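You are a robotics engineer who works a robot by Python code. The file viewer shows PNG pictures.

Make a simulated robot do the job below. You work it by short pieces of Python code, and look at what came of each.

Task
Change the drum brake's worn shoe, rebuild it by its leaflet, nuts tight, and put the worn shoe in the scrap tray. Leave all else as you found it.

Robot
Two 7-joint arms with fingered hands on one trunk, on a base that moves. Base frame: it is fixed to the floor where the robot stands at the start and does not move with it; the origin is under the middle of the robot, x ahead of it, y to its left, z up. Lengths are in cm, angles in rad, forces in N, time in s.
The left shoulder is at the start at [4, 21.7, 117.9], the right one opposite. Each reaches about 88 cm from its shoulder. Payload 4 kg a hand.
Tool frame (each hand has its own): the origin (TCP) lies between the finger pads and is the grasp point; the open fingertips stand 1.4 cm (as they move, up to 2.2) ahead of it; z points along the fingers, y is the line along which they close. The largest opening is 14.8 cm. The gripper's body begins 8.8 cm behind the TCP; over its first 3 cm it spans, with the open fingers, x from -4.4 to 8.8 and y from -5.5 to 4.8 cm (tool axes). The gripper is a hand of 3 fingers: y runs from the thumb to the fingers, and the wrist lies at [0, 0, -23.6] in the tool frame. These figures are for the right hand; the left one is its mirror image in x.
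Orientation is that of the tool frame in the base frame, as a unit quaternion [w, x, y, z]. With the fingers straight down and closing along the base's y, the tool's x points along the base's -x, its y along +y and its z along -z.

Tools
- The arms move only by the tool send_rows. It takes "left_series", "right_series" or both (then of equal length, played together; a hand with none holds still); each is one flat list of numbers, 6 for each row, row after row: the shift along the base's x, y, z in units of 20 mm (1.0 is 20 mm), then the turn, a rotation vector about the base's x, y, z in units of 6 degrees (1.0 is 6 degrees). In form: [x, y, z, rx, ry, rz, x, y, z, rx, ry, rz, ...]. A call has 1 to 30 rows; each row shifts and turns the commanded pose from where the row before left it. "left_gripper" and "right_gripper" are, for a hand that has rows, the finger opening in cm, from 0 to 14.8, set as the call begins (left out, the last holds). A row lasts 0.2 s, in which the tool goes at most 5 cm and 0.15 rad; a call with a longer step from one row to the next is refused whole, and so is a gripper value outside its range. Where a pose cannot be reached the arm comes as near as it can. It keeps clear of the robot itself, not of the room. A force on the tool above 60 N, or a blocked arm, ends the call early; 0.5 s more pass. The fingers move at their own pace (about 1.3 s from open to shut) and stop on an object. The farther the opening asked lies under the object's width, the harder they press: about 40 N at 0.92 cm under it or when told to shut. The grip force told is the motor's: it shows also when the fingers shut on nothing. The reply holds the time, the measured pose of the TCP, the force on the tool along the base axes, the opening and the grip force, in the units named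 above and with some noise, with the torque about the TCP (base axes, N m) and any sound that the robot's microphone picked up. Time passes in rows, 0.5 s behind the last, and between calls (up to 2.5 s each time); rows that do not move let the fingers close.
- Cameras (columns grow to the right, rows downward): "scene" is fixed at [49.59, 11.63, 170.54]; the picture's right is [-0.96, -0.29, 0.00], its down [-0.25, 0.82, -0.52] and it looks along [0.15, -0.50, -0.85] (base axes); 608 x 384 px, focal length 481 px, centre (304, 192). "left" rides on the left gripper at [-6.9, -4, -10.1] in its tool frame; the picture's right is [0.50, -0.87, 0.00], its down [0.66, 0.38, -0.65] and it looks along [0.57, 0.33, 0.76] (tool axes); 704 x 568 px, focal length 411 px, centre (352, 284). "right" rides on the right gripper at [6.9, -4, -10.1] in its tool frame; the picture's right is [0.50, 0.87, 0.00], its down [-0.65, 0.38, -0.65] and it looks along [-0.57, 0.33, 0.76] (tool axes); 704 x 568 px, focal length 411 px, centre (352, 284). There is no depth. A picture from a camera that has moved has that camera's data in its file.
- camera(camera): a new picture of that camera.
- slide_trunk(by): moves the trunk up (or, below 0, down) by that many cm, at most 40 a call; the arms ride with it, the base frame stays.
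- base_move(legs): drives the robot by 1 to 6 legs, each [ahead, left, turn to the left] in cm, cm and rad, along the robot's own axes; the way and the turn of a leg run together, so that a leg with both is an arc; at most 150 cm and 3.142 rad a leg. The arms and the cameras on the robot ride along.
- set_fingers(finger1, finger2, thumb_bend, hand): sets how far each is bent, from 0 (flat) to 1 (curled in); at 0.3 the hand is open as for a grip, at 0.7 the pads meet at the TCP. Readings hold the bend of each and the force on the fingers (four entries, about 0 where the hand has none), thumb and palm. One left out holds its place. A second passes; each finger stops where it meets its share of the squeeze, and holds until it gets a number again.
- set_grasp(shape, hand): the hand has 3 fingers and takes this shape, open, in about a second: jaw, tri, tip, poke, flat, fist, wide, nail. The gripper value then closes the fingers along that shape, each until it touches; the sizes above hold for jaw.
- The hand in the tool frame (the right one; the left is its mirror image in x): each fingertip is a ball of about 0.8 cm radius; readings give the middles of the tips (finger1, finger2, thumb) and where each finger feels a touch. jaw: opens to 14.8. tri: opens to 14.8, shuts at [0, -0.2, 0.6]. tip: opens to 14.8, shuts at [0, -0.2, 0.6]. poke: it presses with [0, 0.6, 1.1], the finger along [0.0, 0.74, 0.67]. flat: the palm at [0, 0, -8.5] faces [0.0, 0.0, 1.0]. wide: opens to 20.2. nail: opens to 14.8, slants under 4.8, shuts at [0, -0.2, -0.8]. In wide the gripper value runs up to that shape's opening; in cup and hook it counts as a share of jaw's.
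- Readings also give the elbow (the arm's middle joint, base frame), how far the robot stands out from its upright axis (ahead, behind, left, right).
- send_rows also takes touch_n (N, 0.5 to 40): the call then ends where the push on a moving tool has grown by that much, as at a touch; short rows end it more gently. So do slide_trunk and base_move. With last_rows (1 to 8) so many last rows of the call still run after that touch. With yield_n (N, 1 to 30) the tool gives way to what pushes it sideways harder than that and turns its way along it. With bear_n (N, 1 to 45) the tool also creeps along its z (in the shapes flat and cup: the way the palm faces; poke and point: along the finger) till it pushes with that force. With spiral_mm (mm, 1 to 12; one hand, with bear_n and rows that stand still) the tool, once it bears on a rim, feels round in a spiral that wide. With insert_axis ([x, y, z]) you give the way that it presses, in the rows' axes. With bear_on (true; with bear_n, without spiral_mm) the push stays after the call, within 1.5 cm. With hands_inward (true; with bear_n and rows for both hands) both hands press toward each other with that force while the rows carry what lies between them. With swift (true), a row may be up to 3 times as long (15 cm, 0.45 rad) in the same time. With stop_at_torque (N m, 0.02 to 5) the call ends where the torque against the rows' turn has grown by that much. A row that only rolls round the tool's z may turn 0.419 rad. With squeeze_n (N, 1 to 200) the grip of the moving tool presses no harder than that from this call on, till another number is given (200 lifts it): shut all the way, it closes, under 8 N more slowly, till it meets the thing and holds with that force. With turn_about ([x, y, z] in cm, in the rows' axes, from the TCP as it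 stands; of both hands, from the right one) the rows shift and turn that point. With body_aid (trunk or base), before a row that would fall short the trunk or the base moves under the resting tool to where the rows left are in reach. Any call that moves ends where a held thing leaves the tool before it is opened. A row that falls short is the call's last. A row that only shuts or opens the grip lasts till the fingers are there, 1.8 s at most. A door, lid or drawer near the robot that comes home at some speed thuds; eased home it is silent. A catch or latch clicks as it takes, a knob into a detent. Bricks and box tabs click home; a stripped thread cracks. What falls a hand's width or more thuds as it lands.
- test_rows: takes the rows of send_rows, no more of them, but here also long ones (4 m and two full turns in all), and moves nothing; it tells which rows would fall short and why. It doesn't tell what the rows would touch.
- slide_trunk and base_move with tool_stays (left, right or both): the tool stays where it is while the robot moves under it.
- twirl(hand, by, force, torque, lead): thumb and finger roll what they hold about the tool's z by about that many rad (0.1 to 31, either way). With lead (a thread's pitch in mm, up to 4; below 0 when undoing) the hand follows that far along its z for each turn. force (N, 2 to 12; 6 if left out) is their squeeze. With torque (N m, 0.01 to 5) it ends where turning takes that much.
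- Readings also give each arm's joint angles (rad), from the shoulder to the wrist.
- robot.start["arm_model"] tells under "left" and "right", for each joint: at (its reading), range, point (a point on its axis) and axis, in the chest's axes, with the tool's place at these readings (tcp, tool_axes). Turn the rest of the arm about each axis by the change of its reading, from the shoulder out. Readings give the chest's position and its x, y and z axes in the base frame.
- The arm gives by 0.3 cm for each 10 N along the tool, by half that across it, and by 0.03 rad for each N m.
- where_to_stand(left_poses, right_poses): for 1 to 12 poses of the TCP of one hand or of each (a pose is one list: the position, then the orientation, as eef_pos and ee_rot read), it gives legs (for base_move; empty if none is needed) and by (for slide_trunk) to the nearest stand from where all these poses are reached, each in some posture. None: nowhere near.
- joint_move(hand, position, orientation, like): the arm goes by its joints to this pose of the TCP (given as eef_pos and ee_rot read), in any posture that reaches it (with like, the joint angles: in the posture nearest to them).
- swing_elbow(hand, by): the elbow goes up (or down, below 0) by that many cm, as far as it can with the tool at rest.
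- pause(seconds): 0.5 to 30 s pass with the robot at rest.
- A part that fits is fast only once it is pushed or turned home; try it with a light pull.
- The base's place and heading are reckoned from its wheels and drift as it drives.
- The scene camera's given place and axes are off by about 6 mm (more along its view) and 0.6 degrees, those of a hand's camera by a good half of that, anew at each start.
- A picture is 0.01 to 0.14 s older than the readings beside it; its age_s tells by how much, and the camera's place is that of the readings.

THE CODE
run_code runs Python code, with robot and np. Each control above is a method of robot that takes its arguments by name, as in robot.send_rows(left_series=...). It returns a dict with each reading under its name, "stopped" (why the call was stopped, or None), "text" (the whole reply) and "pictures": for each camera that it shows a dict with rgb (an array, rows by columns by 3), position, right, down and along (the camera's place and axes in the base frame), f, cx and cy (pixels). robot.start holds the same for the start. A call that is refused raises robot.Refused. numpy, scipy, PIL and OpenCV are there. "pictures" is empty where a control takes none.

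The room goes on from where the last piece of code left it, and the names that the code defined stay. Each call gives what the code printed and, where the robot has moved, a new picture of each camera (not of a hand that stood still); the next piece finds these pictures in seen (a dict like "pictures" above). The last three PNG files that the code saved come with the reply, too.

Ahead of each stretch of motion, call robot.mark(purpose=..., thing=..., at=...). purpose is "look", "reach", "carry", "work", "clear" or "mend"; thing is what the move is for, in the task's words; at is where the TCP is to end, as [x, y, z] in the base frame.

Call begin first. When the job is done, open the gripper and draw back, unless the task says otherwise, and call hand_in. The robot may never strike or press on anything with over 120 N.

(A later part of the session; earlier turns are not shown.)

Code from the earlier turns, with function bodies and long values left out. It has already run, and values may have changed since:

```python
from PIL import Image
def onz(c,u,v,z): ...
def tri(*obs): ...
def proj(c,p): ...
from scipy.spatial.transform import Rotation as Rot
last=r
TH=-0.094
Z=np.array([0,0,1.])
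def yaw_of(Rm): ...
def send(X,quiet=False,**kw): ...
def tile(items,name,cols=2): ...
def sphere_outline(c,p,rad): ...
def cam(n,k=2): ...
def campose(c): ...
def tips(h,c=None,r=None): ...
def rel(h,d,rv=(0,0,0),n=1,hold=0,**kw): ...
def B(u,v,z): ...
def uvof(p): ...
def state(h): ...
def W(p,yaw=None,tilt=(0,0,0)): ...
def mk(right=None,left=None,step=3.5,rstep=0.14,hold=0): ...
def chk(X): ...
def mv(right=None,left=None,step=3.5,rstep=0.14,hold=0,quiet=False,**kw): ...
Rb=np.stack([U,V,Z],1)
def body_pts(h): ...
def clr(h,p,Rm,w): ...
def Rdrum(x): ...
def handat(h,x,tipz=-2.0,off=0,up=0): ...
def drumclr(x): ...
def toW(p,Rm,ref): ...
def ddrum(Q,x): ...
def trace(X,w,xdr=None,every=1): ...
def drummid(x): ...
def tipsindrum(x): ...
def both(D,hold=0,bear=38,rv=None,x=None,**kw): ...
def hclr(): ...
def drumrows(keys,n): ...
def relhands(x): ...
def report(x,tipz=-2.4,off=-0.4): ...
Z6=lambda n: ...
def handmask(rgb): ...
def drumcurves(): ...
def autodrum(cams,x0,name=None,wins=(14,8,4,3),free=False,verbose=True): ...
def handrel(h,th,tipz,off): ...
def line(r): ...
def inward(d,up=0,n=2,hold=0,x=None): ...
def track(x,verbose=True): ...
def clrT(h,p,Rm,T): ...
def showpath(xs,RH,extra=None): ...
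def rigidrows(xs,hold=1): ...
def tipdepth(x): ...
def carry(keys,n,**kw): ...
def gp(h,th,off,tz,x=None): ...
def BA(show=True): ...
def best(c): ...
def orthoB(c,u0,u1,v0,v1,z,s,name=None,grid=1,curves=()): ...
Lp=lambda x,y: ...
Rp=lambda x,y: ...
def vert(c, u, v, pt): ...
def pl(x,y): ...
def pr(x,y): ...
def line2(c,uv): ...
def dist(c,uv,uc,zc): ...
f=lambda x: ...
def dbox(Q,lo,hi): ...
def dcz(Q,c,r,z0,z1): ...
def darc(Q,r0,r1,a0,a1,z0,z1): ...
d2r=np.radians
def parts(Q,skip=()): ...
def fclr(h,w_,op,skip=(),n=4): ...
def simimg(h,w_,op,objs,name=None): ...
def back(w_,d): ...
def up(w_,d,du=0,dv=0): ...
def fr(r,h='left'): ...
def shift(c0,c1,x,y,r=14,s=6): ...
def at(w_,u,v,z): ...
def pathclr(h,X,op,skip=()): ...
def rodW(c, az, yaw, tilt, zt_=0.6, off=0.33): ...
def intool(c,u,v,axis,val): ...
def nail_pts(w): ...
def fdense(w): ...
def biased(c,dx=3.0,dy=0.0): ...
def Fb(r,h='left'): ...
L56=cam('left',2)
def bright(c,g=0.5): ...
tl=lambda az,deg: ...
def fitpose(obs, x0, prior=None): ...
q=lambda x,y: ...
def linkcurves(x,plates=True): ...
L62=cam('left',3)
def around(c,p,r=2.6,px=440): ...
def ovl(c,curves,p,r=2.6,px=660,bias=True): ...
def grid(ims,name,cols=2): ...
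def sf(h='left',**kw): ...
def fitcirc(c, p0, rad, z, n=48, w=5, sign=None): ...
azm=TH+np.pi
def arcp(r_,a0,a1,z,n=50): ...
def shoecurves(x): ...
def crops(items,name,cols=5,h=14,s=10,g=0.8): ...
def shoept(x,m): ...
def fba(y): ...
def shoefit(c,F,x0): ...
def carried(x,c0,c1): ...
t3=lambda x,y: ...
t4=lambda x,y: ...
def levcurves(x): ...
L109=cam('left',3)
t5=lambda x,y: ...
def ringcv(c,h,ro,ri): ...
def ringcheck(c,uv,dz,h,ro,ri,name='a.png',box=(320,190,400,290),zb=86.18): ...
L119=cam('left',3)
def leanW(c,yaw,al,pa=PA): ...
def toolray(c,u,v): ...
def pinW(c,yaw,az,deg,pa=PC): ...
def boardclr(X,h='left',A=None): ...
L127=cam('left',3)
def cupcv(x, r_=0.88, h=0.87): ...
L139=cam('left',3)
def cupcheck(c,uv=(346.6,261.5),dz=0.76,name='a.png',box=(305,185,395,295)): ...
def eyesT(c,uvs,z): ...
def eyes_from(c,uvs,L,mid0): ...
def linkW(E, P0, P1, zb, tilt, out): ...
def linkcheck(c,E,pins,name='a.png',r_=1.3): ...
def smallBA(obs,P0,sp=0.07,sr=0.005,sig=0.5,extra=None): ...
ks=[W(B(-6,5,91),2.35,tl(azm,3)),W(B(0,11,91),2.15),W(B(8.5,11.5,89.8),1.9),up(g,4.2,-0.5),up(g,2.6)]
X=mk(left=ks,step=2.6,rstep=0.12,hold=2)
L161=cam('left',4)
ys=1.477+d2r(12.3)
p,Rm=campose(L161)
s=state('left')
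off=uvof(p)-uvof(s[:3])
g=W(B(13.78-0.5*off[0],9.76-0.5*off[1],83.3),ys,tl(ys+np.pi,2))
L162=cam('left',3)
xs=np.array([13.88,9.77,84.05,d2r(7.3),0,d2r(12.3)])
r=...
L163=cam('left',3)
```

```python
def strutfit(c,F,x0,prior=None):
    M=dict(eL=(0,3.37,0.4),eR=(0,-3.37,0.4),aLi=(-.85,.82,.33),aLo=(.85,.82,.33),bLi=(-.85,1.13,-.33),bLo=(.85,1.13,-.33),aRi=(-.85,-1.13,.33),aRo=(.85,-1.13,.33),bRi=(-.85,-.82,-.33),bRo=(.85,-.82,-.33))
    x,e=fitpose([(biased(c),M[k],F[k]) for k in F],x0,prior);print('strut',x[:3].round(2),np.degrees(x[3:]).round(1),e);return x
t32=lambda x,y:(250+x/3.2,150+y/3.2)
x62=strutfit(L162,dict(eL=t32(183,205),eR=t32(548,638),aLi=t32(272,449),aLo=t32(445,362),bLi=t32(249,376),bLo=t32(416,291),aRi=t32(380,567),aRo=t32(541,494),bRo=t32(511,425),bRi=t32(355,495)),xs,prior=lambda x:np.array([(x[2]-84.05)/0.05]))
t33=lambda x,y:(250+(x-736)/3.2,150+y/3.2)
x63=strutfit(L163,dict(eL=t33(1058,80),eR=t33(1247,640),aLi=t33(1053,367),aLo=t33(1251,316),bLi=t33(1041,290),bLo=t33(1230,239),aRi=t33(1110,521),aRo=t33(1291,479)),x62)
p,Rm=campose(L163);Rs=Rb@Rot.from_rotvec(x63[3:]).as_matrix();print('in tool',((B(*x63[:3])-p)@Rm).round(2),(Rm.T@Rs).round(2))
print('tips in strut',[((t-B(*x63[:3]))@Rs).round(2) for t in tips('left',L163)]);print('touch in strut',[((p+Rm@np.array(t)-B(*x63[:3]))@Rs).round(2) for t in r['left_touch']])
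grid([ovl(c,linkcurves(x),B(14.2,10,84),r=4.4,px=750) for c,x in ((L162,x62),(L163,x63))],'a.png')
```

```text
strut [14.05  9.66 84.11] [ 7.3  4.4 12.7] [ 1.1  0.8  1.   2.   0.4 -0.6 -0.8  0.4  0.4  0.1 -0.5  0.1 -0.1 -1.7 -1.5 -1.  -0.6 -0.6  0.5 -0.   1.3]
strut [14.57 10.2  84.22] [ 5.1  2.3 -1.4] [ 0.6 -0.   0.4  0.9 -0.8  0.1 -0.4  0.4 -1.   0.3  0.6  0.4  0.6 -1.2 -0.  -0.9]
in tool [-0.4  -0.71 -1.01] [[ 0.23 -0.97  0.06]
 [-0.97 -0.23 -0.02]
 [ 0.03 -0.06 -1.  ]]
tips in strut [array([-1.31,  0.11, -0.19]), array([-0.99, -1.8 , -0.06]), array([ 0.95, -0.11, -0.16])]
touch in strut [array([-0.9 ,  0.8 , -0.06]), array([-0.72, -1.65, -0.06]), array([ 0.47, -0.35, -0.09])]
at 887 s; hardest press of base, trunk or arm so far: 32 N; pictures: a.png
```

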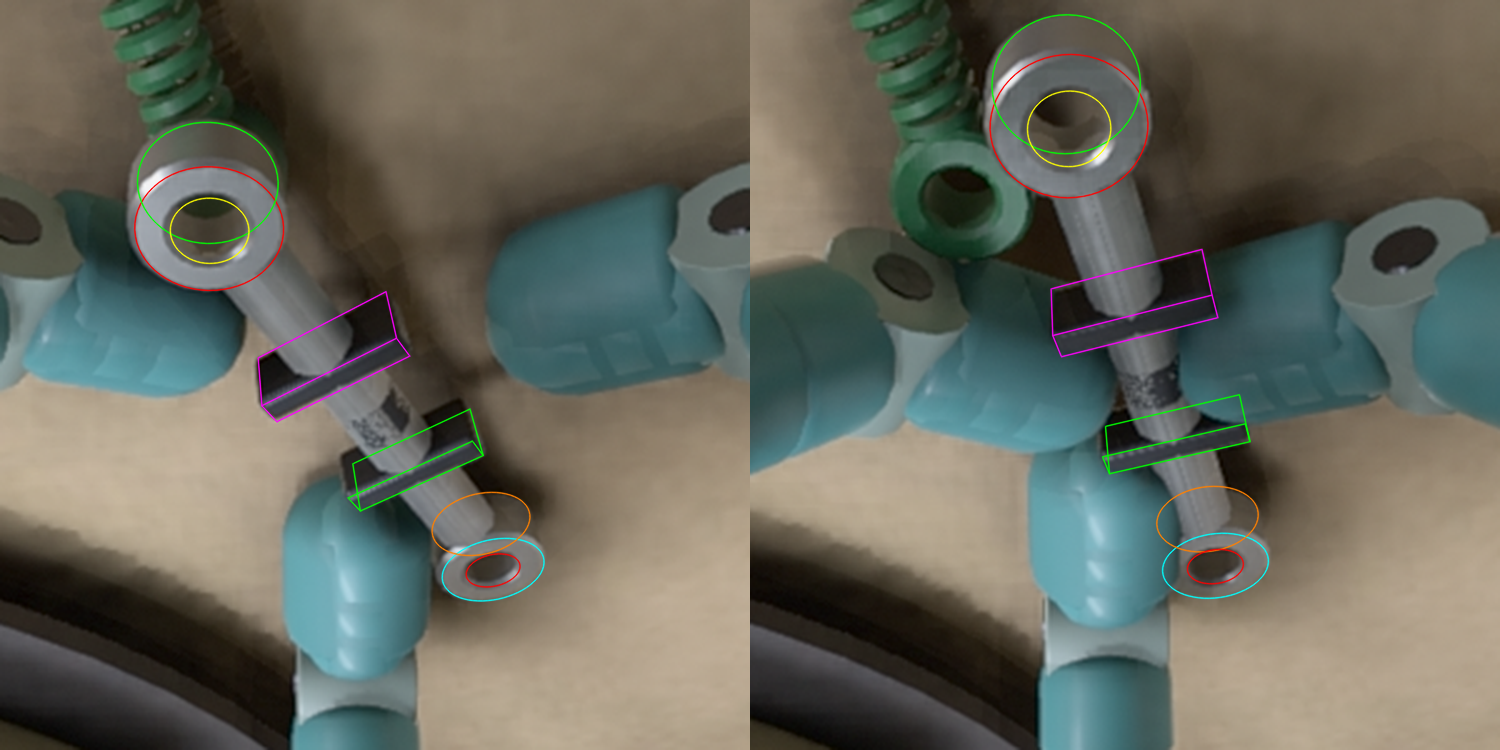

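```python
obG={'L163':dict(R=(306.7,204.0)),'L119':dict(L=(571.0,364.5)),'L109':dict(L=(441.0,344.0)),'L139':dict(L=(661.5,76.0)),'L127':dict(L=(494.0,96.5))}
crops([(n+k,globals()[n],uv) for n in obG for k,uv in obG[n].items()],'a.png',h=22,s=6)
s=state('left')
robot.mark(purpose='mend',thing='adjuster strut',at=[float(a) for a in B(12.5,15.6,83.6)])
r=mv(left=[up(s,1.1)],step=0.3,hold=1,quiet=True);fr(r)
L164=cam('left',3)
tile([(bright(c,0.7),(250,110,480,390),3) for c in (L163,L164)],'b.png')
```

```text
t 888.4 p [13.87  9.72 84.26] Fm [-0.3 -0.4 -1.2] w 1.12 gf 8.5 ff [1.5, 8.8, 0.1, 0.1, 10.4, 0.0] tips [[-0.79, 0.45, -0.95], [1.11, 0.68, -0.88], [-0.08, -1.61, -0.82]] touch [[-1.37, -0.07, -0.98], [0.99, 0.32, -0.94], [0.12, -1.09, -0.86]]
at 888 s; hardest press of base, trunk or arm so far: 32 N; pictures: scene, left, a.png, b.png
```

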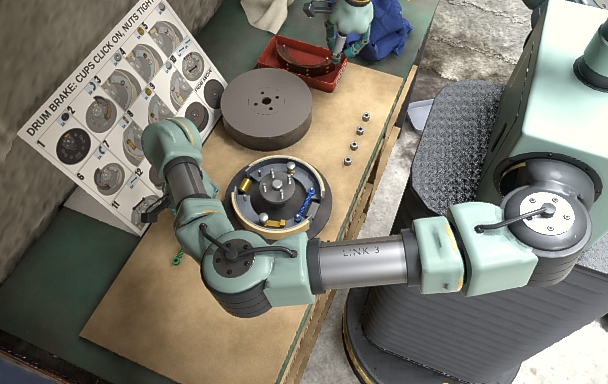

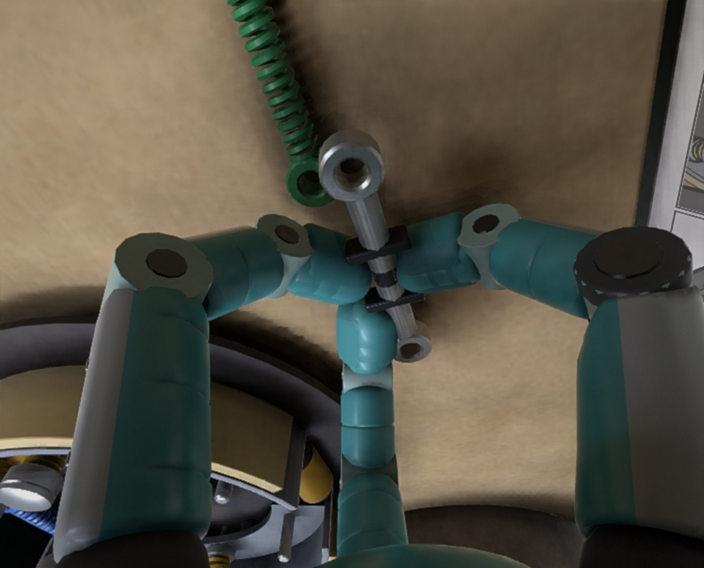

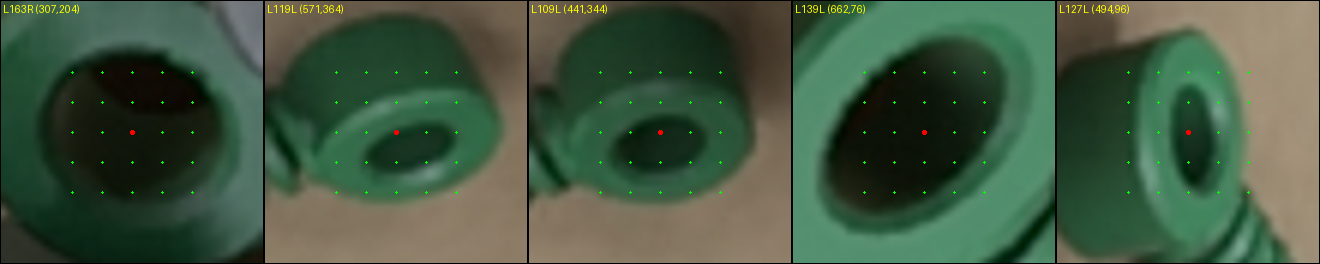

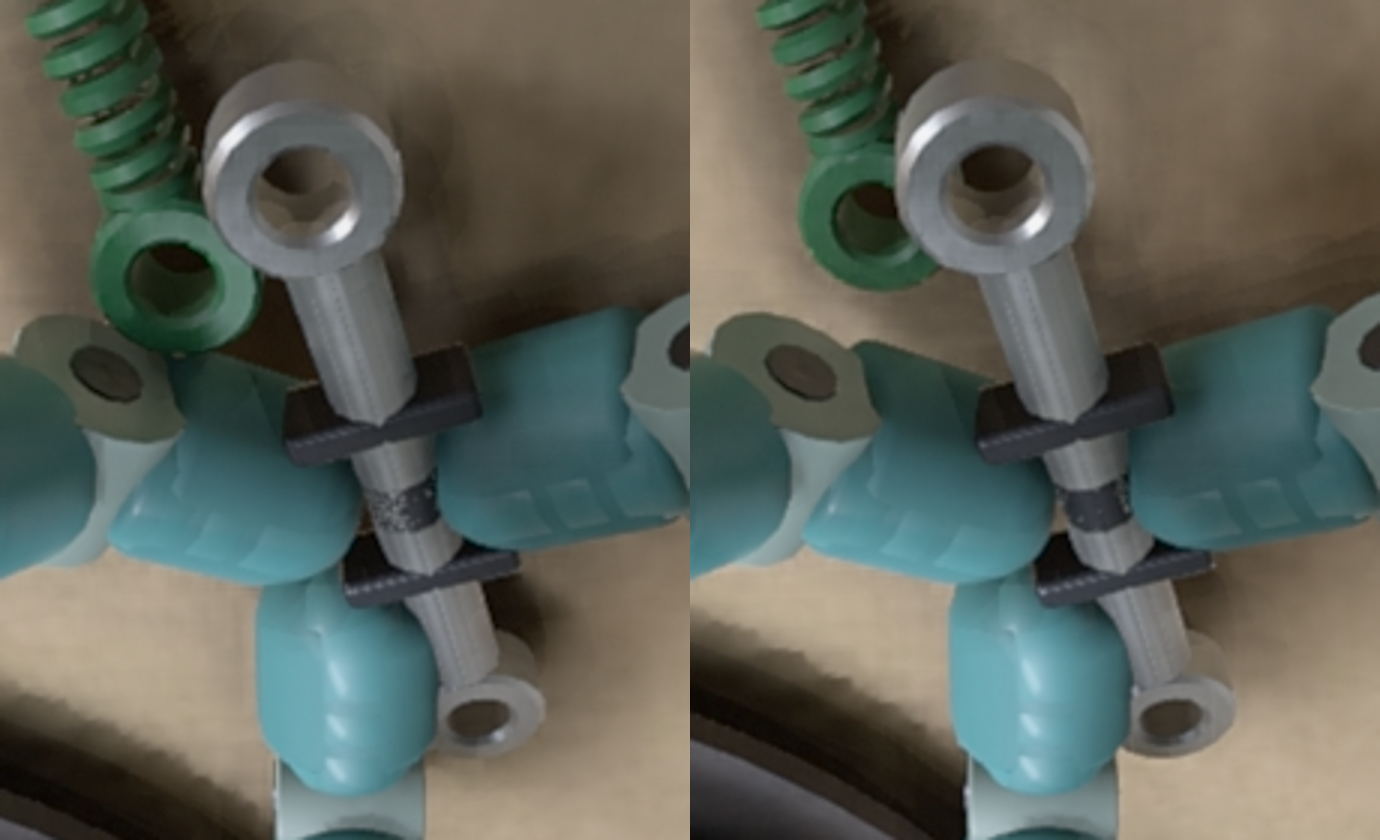

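```python
gR=onz(biased(L163),307.5,204.5,84.1);gL,e=tri((biased(L139),661.5,76.5),(biased(L119),572.5,367),(biased(L109),441,346),(biased(L127),495,97.5));print(uvof(gR).round(2),uvof(gL).round(2),e.round(2))
gL[2]=84.1
p3,R3=campose(L163);Ms=R3.T@Rb@Rot.from_rotvec(x63[3:]).as_matrix();cs_=(B(*x63[:3])-p3)@R3
def strutW(Ms,cs_,c,az,roll=0,pitch=0):
    Rs=Rot.from_rotvec([0,0,az]).as_matrix()@Rot.from_rotvec([pitch,roll,0]).as_matrix();Rm=Rs@Ms.T;p=c-Rm@cs_
    zt=Rm[:,2];ax=np.cross([0,0,-1.],zt);s_=np.linalg.norm(ax);tv=ax/s_*np.arctan2(s_,-zt[2]) if s_>1e-9 else np.zeros(3)
    y=yaw_of(Rot.from_rotvec(-tv).as_matrix()@Rm);y+=2*np.pi*np.round((state('left')[3]-y)/(2*np.pi));return np.r_[p,y,tv]
d=gL-gR;azg=np.arctan2(d[1],d[0])-np.pi/2;cg=(gL+gR)/2
wS=strutW(Ms,cs_,cg+Z*(0.4+0.7),azg);print(uvof(wS[:3]).round(2),wS[3:].round(3),np.degrees(azg-TH))
r=mv(left=[up(wS,0.3,0.6,-2.5),wS],step=1.3,rstep=0.05,hold=2,quiet=True);fr(r)
L165=cam('left',3);x65=carried(x63,L163,L165);print(x65[:3].round(2),np.degrees(x65[3:]).round(1))
xg_=np.r_[uvof(cg-Z*0.4),0,0,azg-TH]
grid([ovl(L165,cv,cg+Z*0.5,r=4.6,px=750) for cv in ([],linkcurves(xg_,False)+linkcurves(x65,False))],'a.png')
```

```text
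[13.21 12.74 84.1 ] [13.24 19.5  83.93] [0.09 0.14 0.17 0.04]
[12.66 15.51 84.2 ] [ 1.71 -0.06 -0.03 -0.  ] -0.254954736212608
t 890.1 p [12.72 15.63 84.4 ] Fm [ 0.1  0.2 -0.2] w 1.12 gf 8.1 ff [1.6, 9.0, 0.0, 0.0, 10.8, 0.0] tips [[-0.79, 0.45, -0.95], [1.11, 0.68, -0.88], [-0.08, -1.61, -0.82]] touch [[-1.44, -0.05, -1.01], [1.04, 0.32, -0.87], [0.12, -1.13, -0.94]] 
[13.2  16.24 85.34] [ 0.4 -0.  -0.2]
at 890 s; hardest press of base, trunk or arm so far: 32 N; pictures: scene, left, a.png
```

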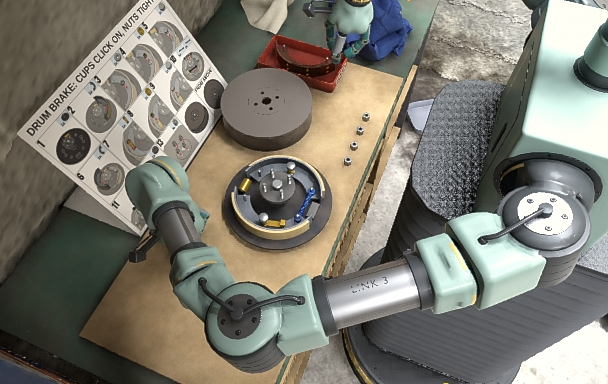

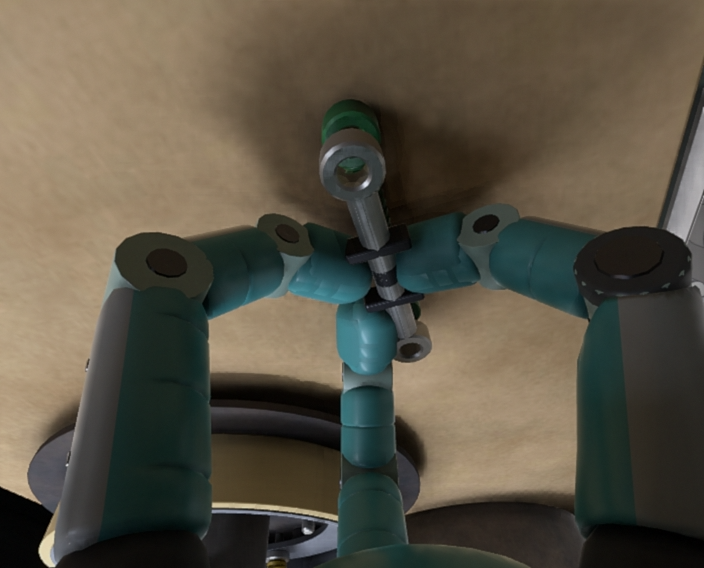

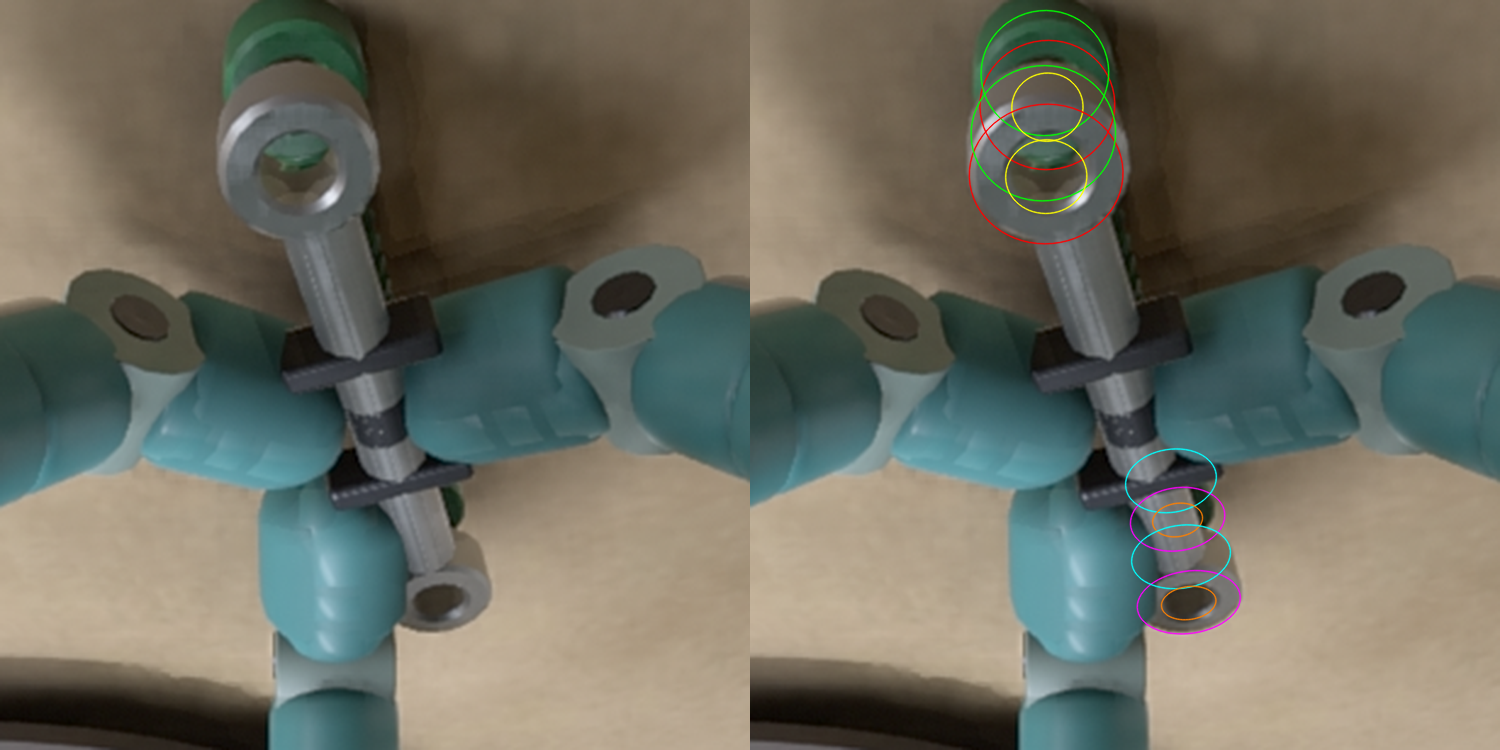

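```python
s=state('left');r=mv(left=[up(s,-0.45,-0.07,0.06)],step=0.3,quiet=True,touch_n=2.5)
r=mv(left=[up(s,-1.05,-0.07,0.06)],step=0.1,hold=1,quiet=True,touch_n=1.6);fr(r)
L166=cam('left',2);x66=carried(x63,L163,L166);print(x66[:3].round(2),np.degrees(x66[3:]).round(1))
r=rel('left',Z*0,n=5,quiet=True,left_gripper=3.3);fr(r)
L167=cam('left',3)
tile([(bright(c,0.7),(250,90,480,390),3) for c in (L166,L167)],'a.png')
```

```text
t 892.1 p [12.7  15.78 83.91] Fm [ 0.6  0.5 -0.6] w 1.12 gf 8.2 ff [1.7, 9.3, 0.0, 0.1, 11.4, 0.0] tips [[-0.79, 0.45, -0.95], [1.11, 0.68, -0.88], [0.02, -1.52, -0.73]] touch [[-1.43, 0.02, -1.02], [1.01, 0.27, -0.9], [0.14, -1.13, -0.85]] stopped in row 3 (left hand): the force on the tool changed by as much as was asked; the commanded pose now lies on the row's line, as far along as the tool got
[13.18 16.26 85.04] [ 0.3  0.  -0.2]
t 894.3 p [12.72 15.75 83.89] Fm [-0.1  0.1  0. ] w 3.3 gf 0.1 ff [0.1, 0.1, 0.0, 0.0, 0.0, 0.1] tips [[-2.08, 1.21, -0.78], [2.1, 1.17, -0.82], [0.03, -2.57, -0.81]] touch None
at 894 s; hardest press of base, trunk or arm so far: 32 N; pictures: scene, left, a.png
```

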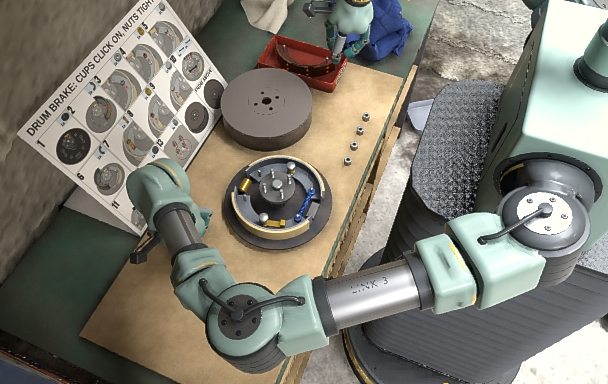

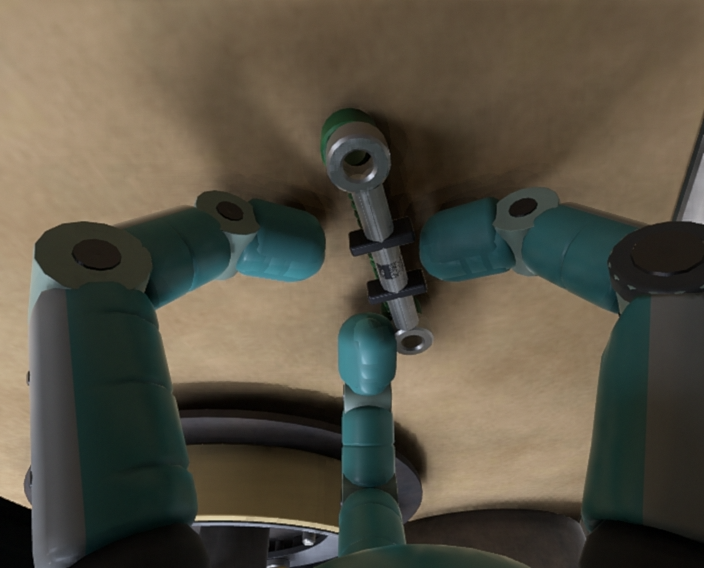

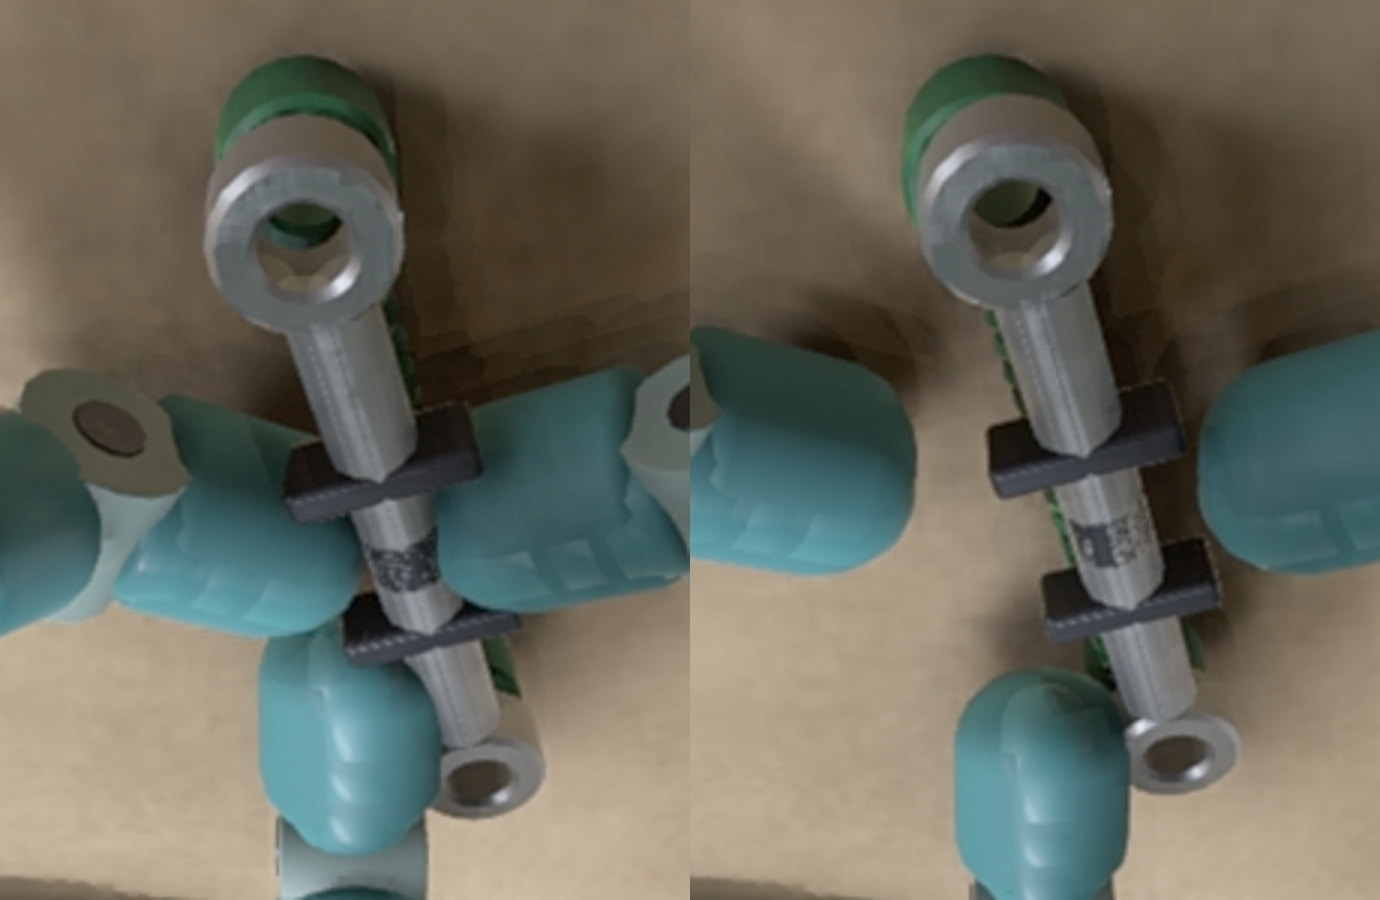

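```python
t3b=lambda x,y:(250+(x-690)/3,90+y/3)
x67=strutfit(L167,dict(eL=t3b(1017,227),eR=t3b(1176,756),aLi=t3b(1001,499),aLo=t3b(1186,454),bLi=t3b(988,428),bLo=t3b(1168,381),aRi=t3b(1050,643),aRo=t3b(1223,603),bRo=t3b(1207,537),bRi=t3b(1042,577)),x66,prior=lambda x:np.array([(x[2]-84.52)/0.08,x[3]/0.02,x[4]/0.02]))
azs=x67[5]+TH;ys=azs+np.pi/2;thd=np.array([np.cos(azs),np.sin(azs),0])
g=W(B(x67[0],x67[1],85.2)-0.2*thd,ys);print(uvof(g[:3]).round(2),ys)
s=state('left')
r=mv(left=[up(s,1.7),up(g,2.0)],step=0.9,quiet=True,squeeze_n=200);fr(r)
r=sf(finger1=0.6,finger2=0.6,thumb_bend=0.645)
L168=cam('left',3)
grid([ovl(c,linkcurves(x67),B(*x67[:3]),r=4.6,px=750) for c in (L167,L168)],'a.png')
```

```text
strut [13.35 16.18 84.67] [-0.1  0.2 -0.8] [ 0.1  0.6  0.3  1.3  0.2 -0.4 -0.4 -0.5  0.5  0.2  0.1  0.6  1.4 -1.1 -1.2 -0.3 -1.1 -0.2  0.1 -0.8  1.9 -0.1  0.2]
[13.15 16.18 85.2 ] 1.4631116012517833
t 896.1 p [13.08 16.33 87.23] Fm [ 0.3  0.1 -0.5] w 3.3 gf 0.1 ff [0.0, 0.0, 0.1, 0.1, 0.0, 0.0] tips [[-2.08, 1.21, -0.78], [2.1, 1.17, -0.82], [0.03, -2.57, -0.81]] touch None 
t 897.2 p [13.08 16.31 87.23] Fm [-0.1  0.1  0.1] w 2.12 gf 0.0 ff [0.0, 0.1, 0.0, 0.1, 0.0, 0.1] tips [[-2.33, 1.27, 0.58], [2.29, 1.38, 0.68], [-0.03, -1.49, 0.28]] touch None 
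  bend [0.6, 0.6, 0.64] fingers
at 897 s; hardest press of base, trunk or arm so far: 32 N; pictures: scene, left, a.png
```

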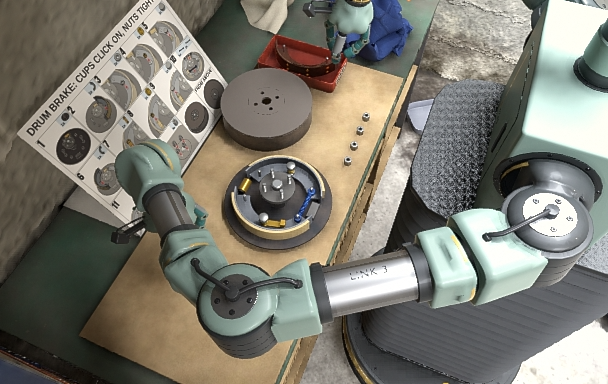

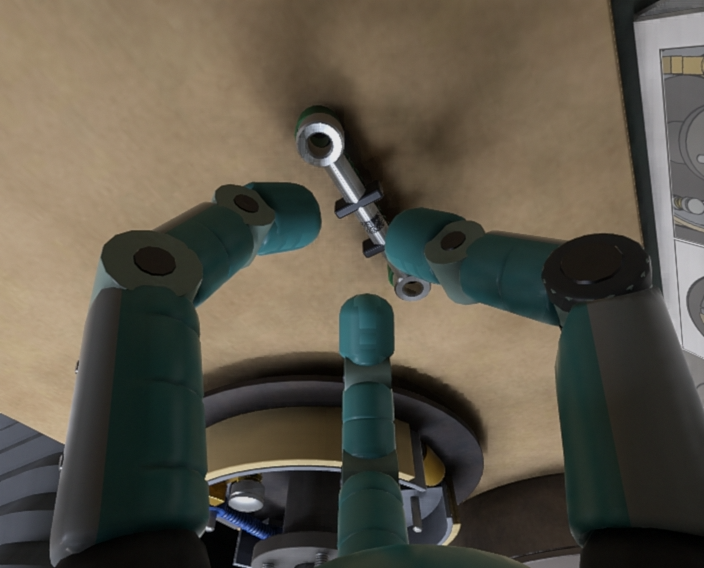

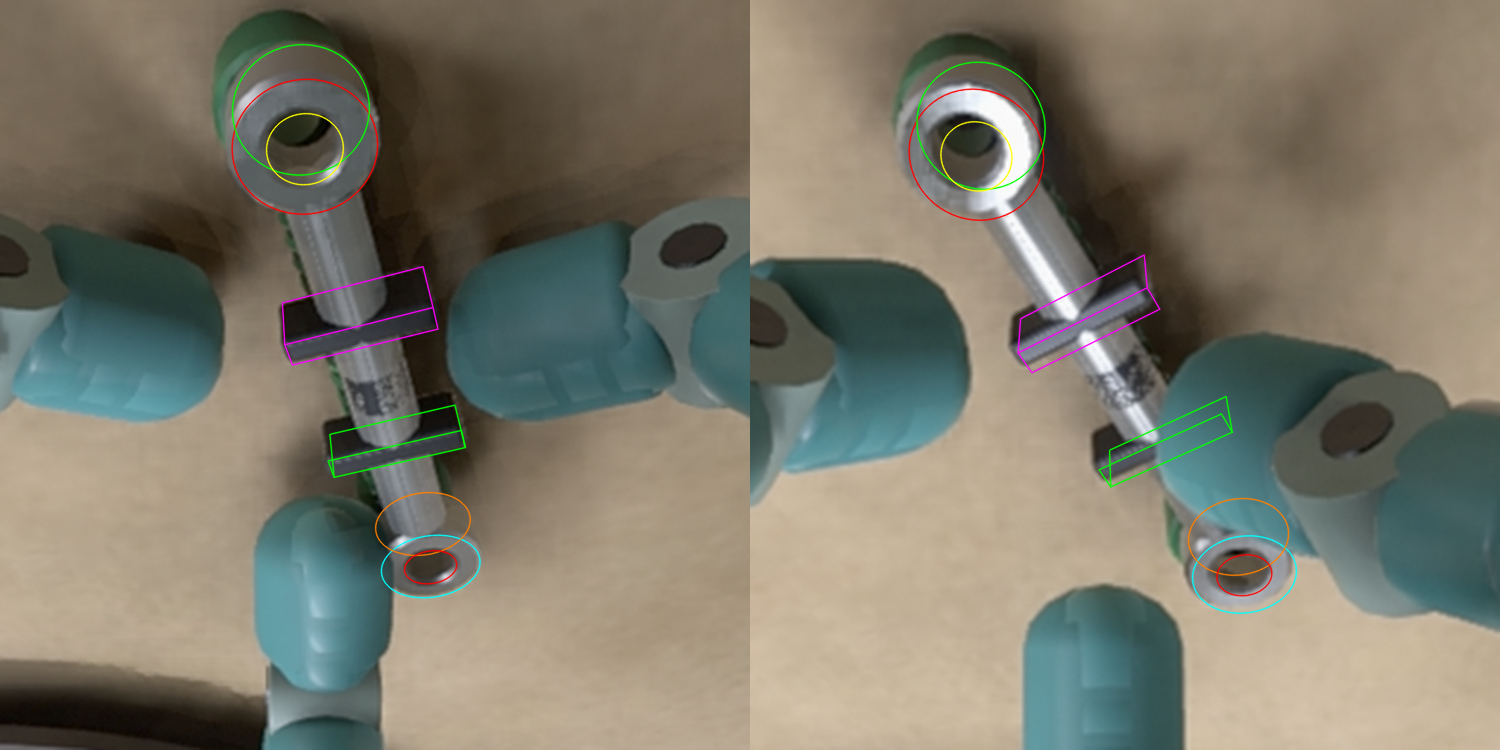

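```python
import inspect
L169=cam('left')
print(state('left'),uvof(state('left')[:3]),g,uvof(g[:3]))
print(last['left_fingertips'],last['left_bend'])
cv=linkcurves(x67)+[sphere_outline(biased(L169),t,0.8) for t in tips('left',L169)]
im=ovl(L169,cv,B(*x67[:3]),r=5.5,px=900)
Image.fromarray(im).save('a.png')
Image.fromarray(np.asarray(L169['rgb']).astype(np.uint8)).save('b.png')
print([uvof(t).round(2) for t in tips('left',L169)])
```

```text
[ 83.28 -21.56  87.21   1.47   0.    -0.     0.  ] [13.19 16.17 87.21] [ 83.25 -21.54  85.2    1.46   0.     0.     0.  ] [13.15 16.18 85.2 ]
[[-2.33, 1.27, 0.58], [2.29, 1.38, 0.68], [-0.03, -1.49, 0.28]] [0.6, 0.6, 0.64]
[array([11.87, 18.58, 86.63]), array([11.71, 13.96, 86.52]), array([14.6 , 16.25, 86.92])]
at 897 s; hardest press of base, trunk or arm so far: 32 N; pictures: scene, a.png, b.png
```

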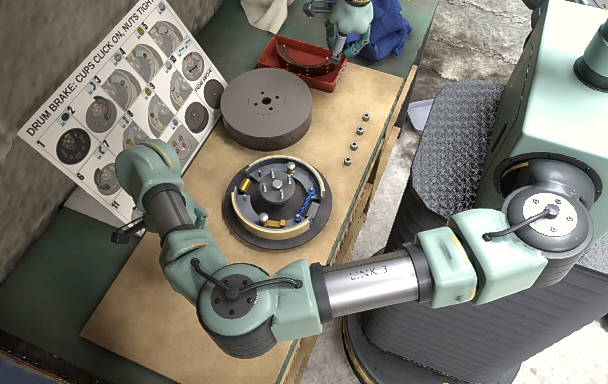

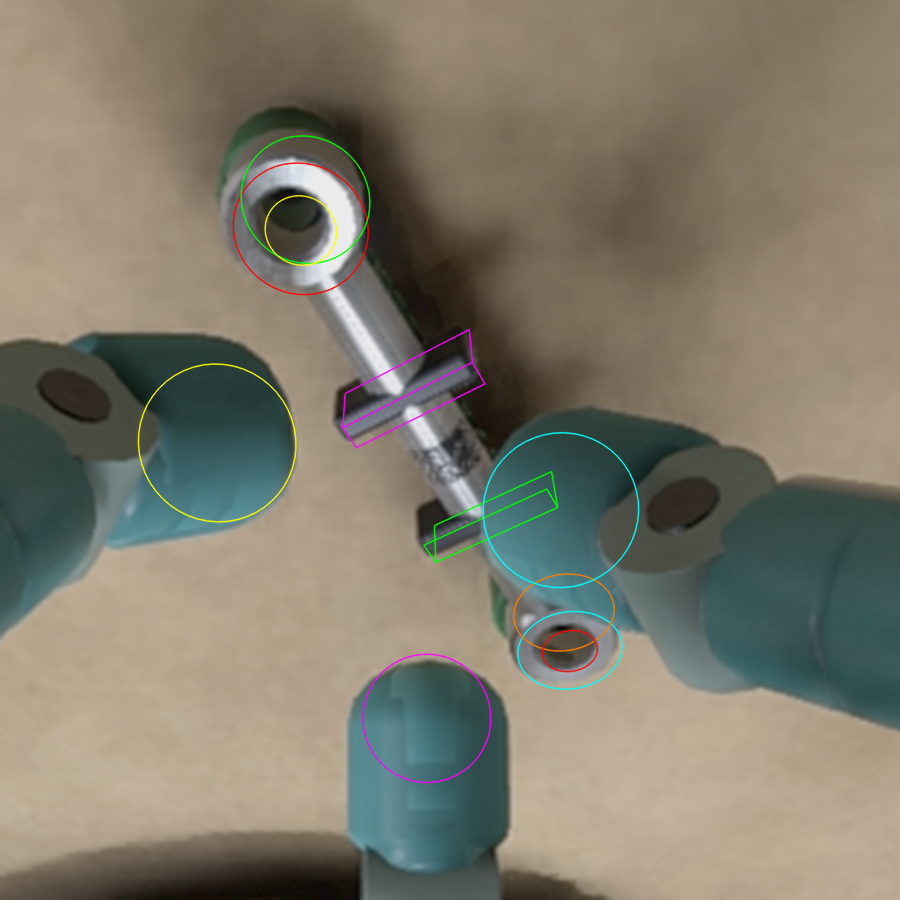

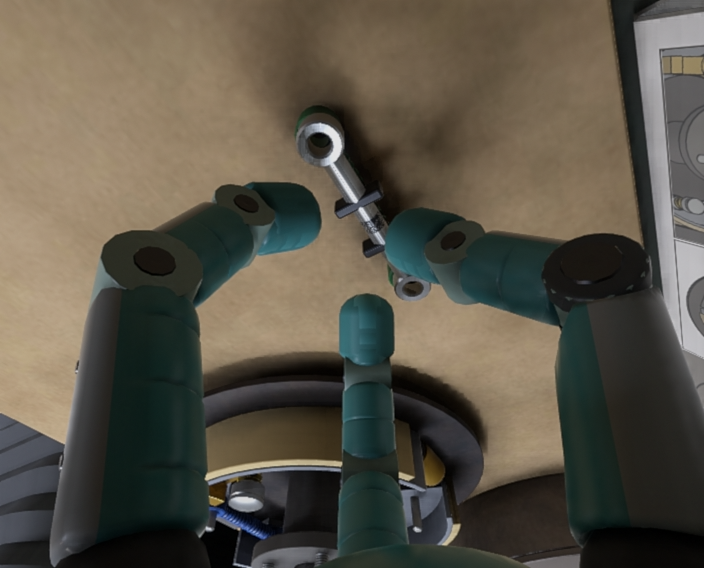

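```python
g=W(B(13.11,16.28,85.2),1.463)
robot.mark(purpose='mend',thing='adjuster strut',at=[float(a) for a in g[:3]])
r=mv(left=[g],step=0.5,hold=1,touch_n=3,squeeze_n=12);fr(r,'left');print(r['left_bend'])
L170=cam('left')
cv=linkcurves(x67)+[sphere_outline(biased(L170),t,0.8) for t in tips('left',L170)]
im=ovl(L170,cv,B(*x67[:3]),r=5.,px=900)
Image.fromarray(im).save('a.png')
print([uvof(t).round(2) for t in tips('left',L170)])
```

```text
t=898.8 stop=None
 left p=[83.35, -21.43, 85.25] yaw=1.466 z=[0.001, 0.001, -1.0] F=[0.4, 0.1, 0.3] T=[0.01, -0.01, 0.0] w=2.48 gf=0.0 ff=[0.1, 0.0, 0.2, 0.0, 0.0, 0.0]
  >> hardest press of base, trunk or arm so far: 32 N
  >> stops so far: 1, the hardest at 89 N
t 898.8 p [13.24 16.31 85.25] Fm [0.4 0.1 0.3] w 2.48 gf 0.0 ff [0.1, 0.0, 0.2, 0.0, 0.0, 0.0] tips [[-2.33, 1.27, 0.58], [2.29, 1.38, 0.68], [-0.11, -1.94, 0.54]] touch None 
[0.6, 0.6, 0.64]
[array([11.87, 18.6 , 84.71]), array([11.71, 13.98, 84.6 ]), array([15.05, 16.34, 84.74])]
at 899 s; hardest press of base, trunk or arm so far: 32 N; pictures: scene, left, a.png
```

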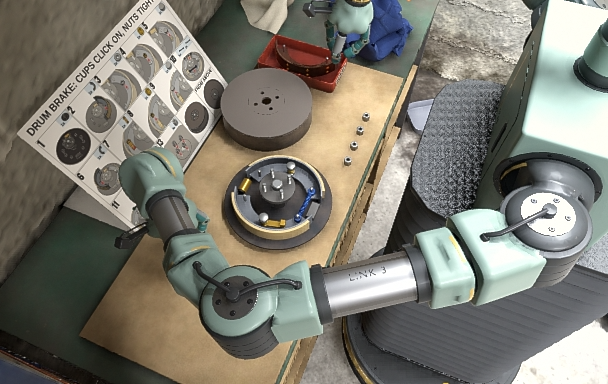

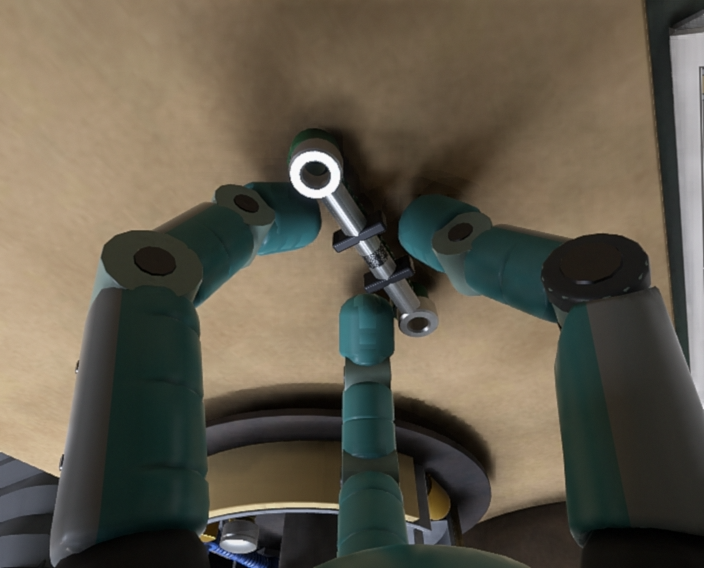

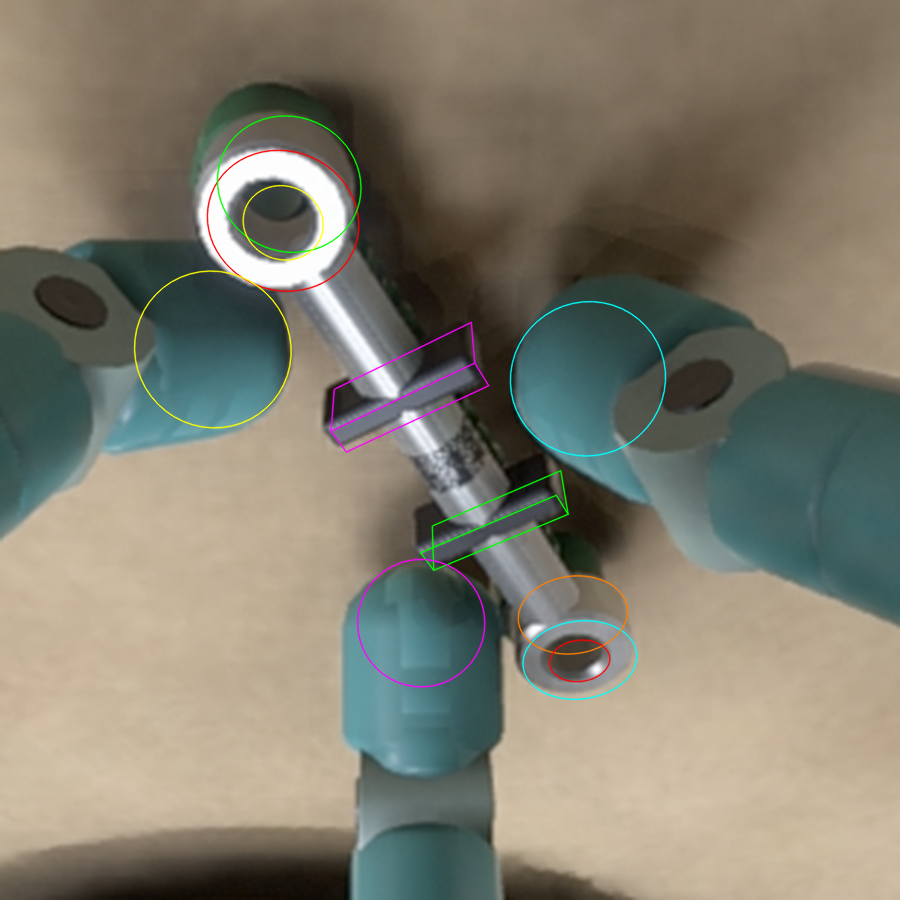

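```python
cb=biased(L170)
M=dict(eL=(0,3.37,0.4),eR=(0,-3.37,0.4),aLi=(-.85,.82,.33),aLo=(.85,.82,.33),bLi=(-.85,1.13,-.33),bLo=(.85,1.13,-.33),aRi=(-.85,-1.13,.33),aRo=(.85,-1.13,.33),bRi=(-.85,-.82,-.33),bRo=(.85,-.82,-.33))
xx=x67.copy();xx[:2]=[13.31,16.28]
Rs=Rb@Rot.from_rotvec(xx[3:]).as_matrix()
it=[(k,L170,proj(cb,B(*xx[:3])+Rs@np.array(M[k]))) for k in M]
print([(k,p.round(1)) for k,_,p in it])
crops(it,'a.png',cols=5,h=16,s=8)
```

```text
[('eL', array([315.1, 173.5])), ('eR', array([418.3, 325.2])), ('aLi', array([337.7, 251.5])), ('aLo', array([386.3, 228.7])), ('bLi', array([333.5, 232.5])), ('bLo', array([380.6, 209.5])), ('aRi', array([367.8, 292.2])), ('aRo', array([413.6, 272.9])), ('bRi', array([363.2, 273.7])), ('bRo', array([407.7, 254.2]))]
at 899 s; hardest press of base, trunk or arm so far: 32 N; pictures: a.png
```

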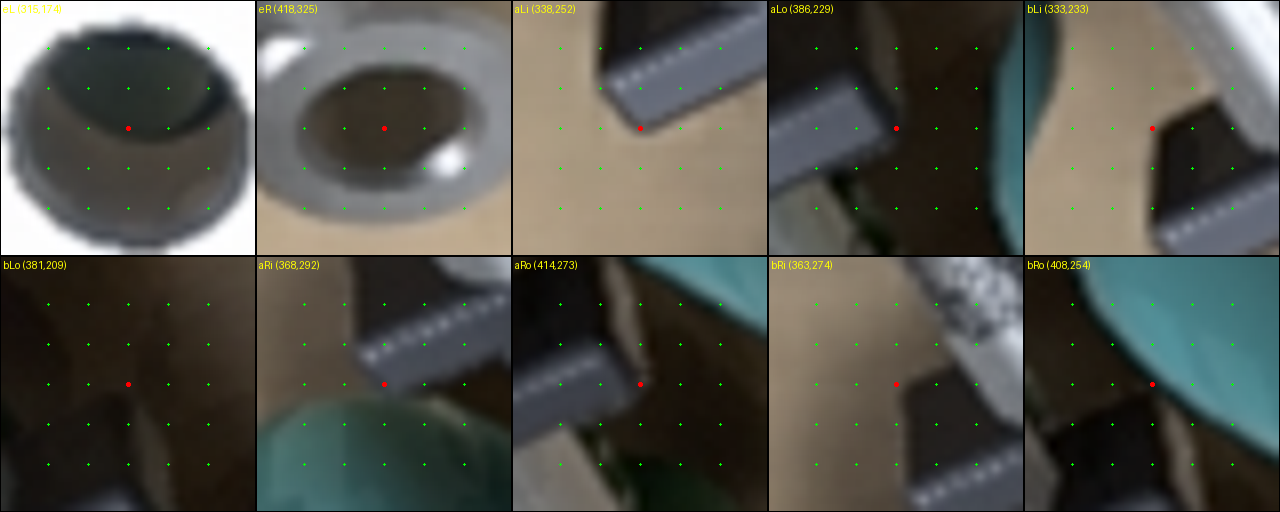

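```python
F=dict(eL=(315.3,174.7),eR=(418.6,325.2),aLi=(338,252.7),aLo=(385.3,229.2),bLi=(333.3,233.5),bLo=(380.5,210),aRi=(368,293.2),aRo=(413.5,273.2),bRi=(363.7,274),bRo=(408,254.8))
x70=strutfit(L170,F,xx)
def inhand(x,c):
    p,Rm=campose(c);Ms=Rm.T@Rb@Rot.from_rotvec(x[3:]).as_matrix();cs=Rm.T@(B(*x[:3])-p);return Ms,cs
Ms,cs_=inhand(x70,L170);print(Ms.round(3),cs_.round(2),uvof(campose(L170)[0]))
Ms,cs_=inhand(xx,L170);print(Ms.round(3),cs_.round(2))
```

```text
strut [13.28 16.23 84.63] [-0.3  0.4 -0.5] [-0.3  0.1  0.1  0.2 -0.1 -0.4  0.7  0.1  0.3 -0.  -0.2  0.2  0.1 -0.5  0.1  0.  -0.3  0.4 -0.4 -0.2]
[[-0.   -1.   -0.01]
 [-1.    0.   -0.01]
 [ 0.01  0.01 -1.  ]] [ 0.02 -0.17  0.66] [13.11 16.25 85.28]
[[ 0.   -1.   -0.01]
 [-1.   -0.   -0.  ]
 [ 0.    0.01 -1.  ]] [-0.03 -0.2   0.62]
at 899 s; hardest press of base, trunk or arm so far: 32 N; pictures: none, as the robot has not moved
```

```python
r=sf('left',finger1=0.632,finger2=0.632,thumb_bend=0.674)
r=sf('left',finger1=0.66,finger2=0.66,thumb_bend=0.702)
L171=cam('left')
cv=linkcurves(x70)+[sphere_outline(biased(L171),t,0.8) for t in tips('left',L171)]
im=ovl(L171,cv,B(*x70[:3]),r=5.,px=900)
Image.fromarray(im).save('a.png')
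```

```text
t 899.7 p [13.23 16.3  85.25] Fm [-0.3  0.4 -0. ] w 1.55 gf 0.1 ff [0.2, 0.3, 0.0, 0.1, 0.1, 0.0] tips [[-1.91, 1.12, 0.67], [1.91, 1.09, 0.58], [0.02, -1.46, 0.57]] touch None 
  bend [0.63, 0.63, 0.67] fingers
t 900.7 p [13.21 16.18 85.25] Fm [0.5 0.3 1.4] w 1.13 gf 10.3 ff [6.2, 5.9, 0.0, 0.0, 9.0, 0.0] tips [[-1.83, 1.26, 0.79], [1.81, 1.04, 0.76], [0.01, -0.84, 0.55]] touch [[-1.4, 0.94, 0.77], [1.41, 0.91, 0.73], [0.07, -0.19, 0.6]] 
  bend [0.62, 0.62, 0.7] fingers
at 901 s; hardest press of base, trunk or arm so far: 32 N; pictures: scene, left, a.png
```

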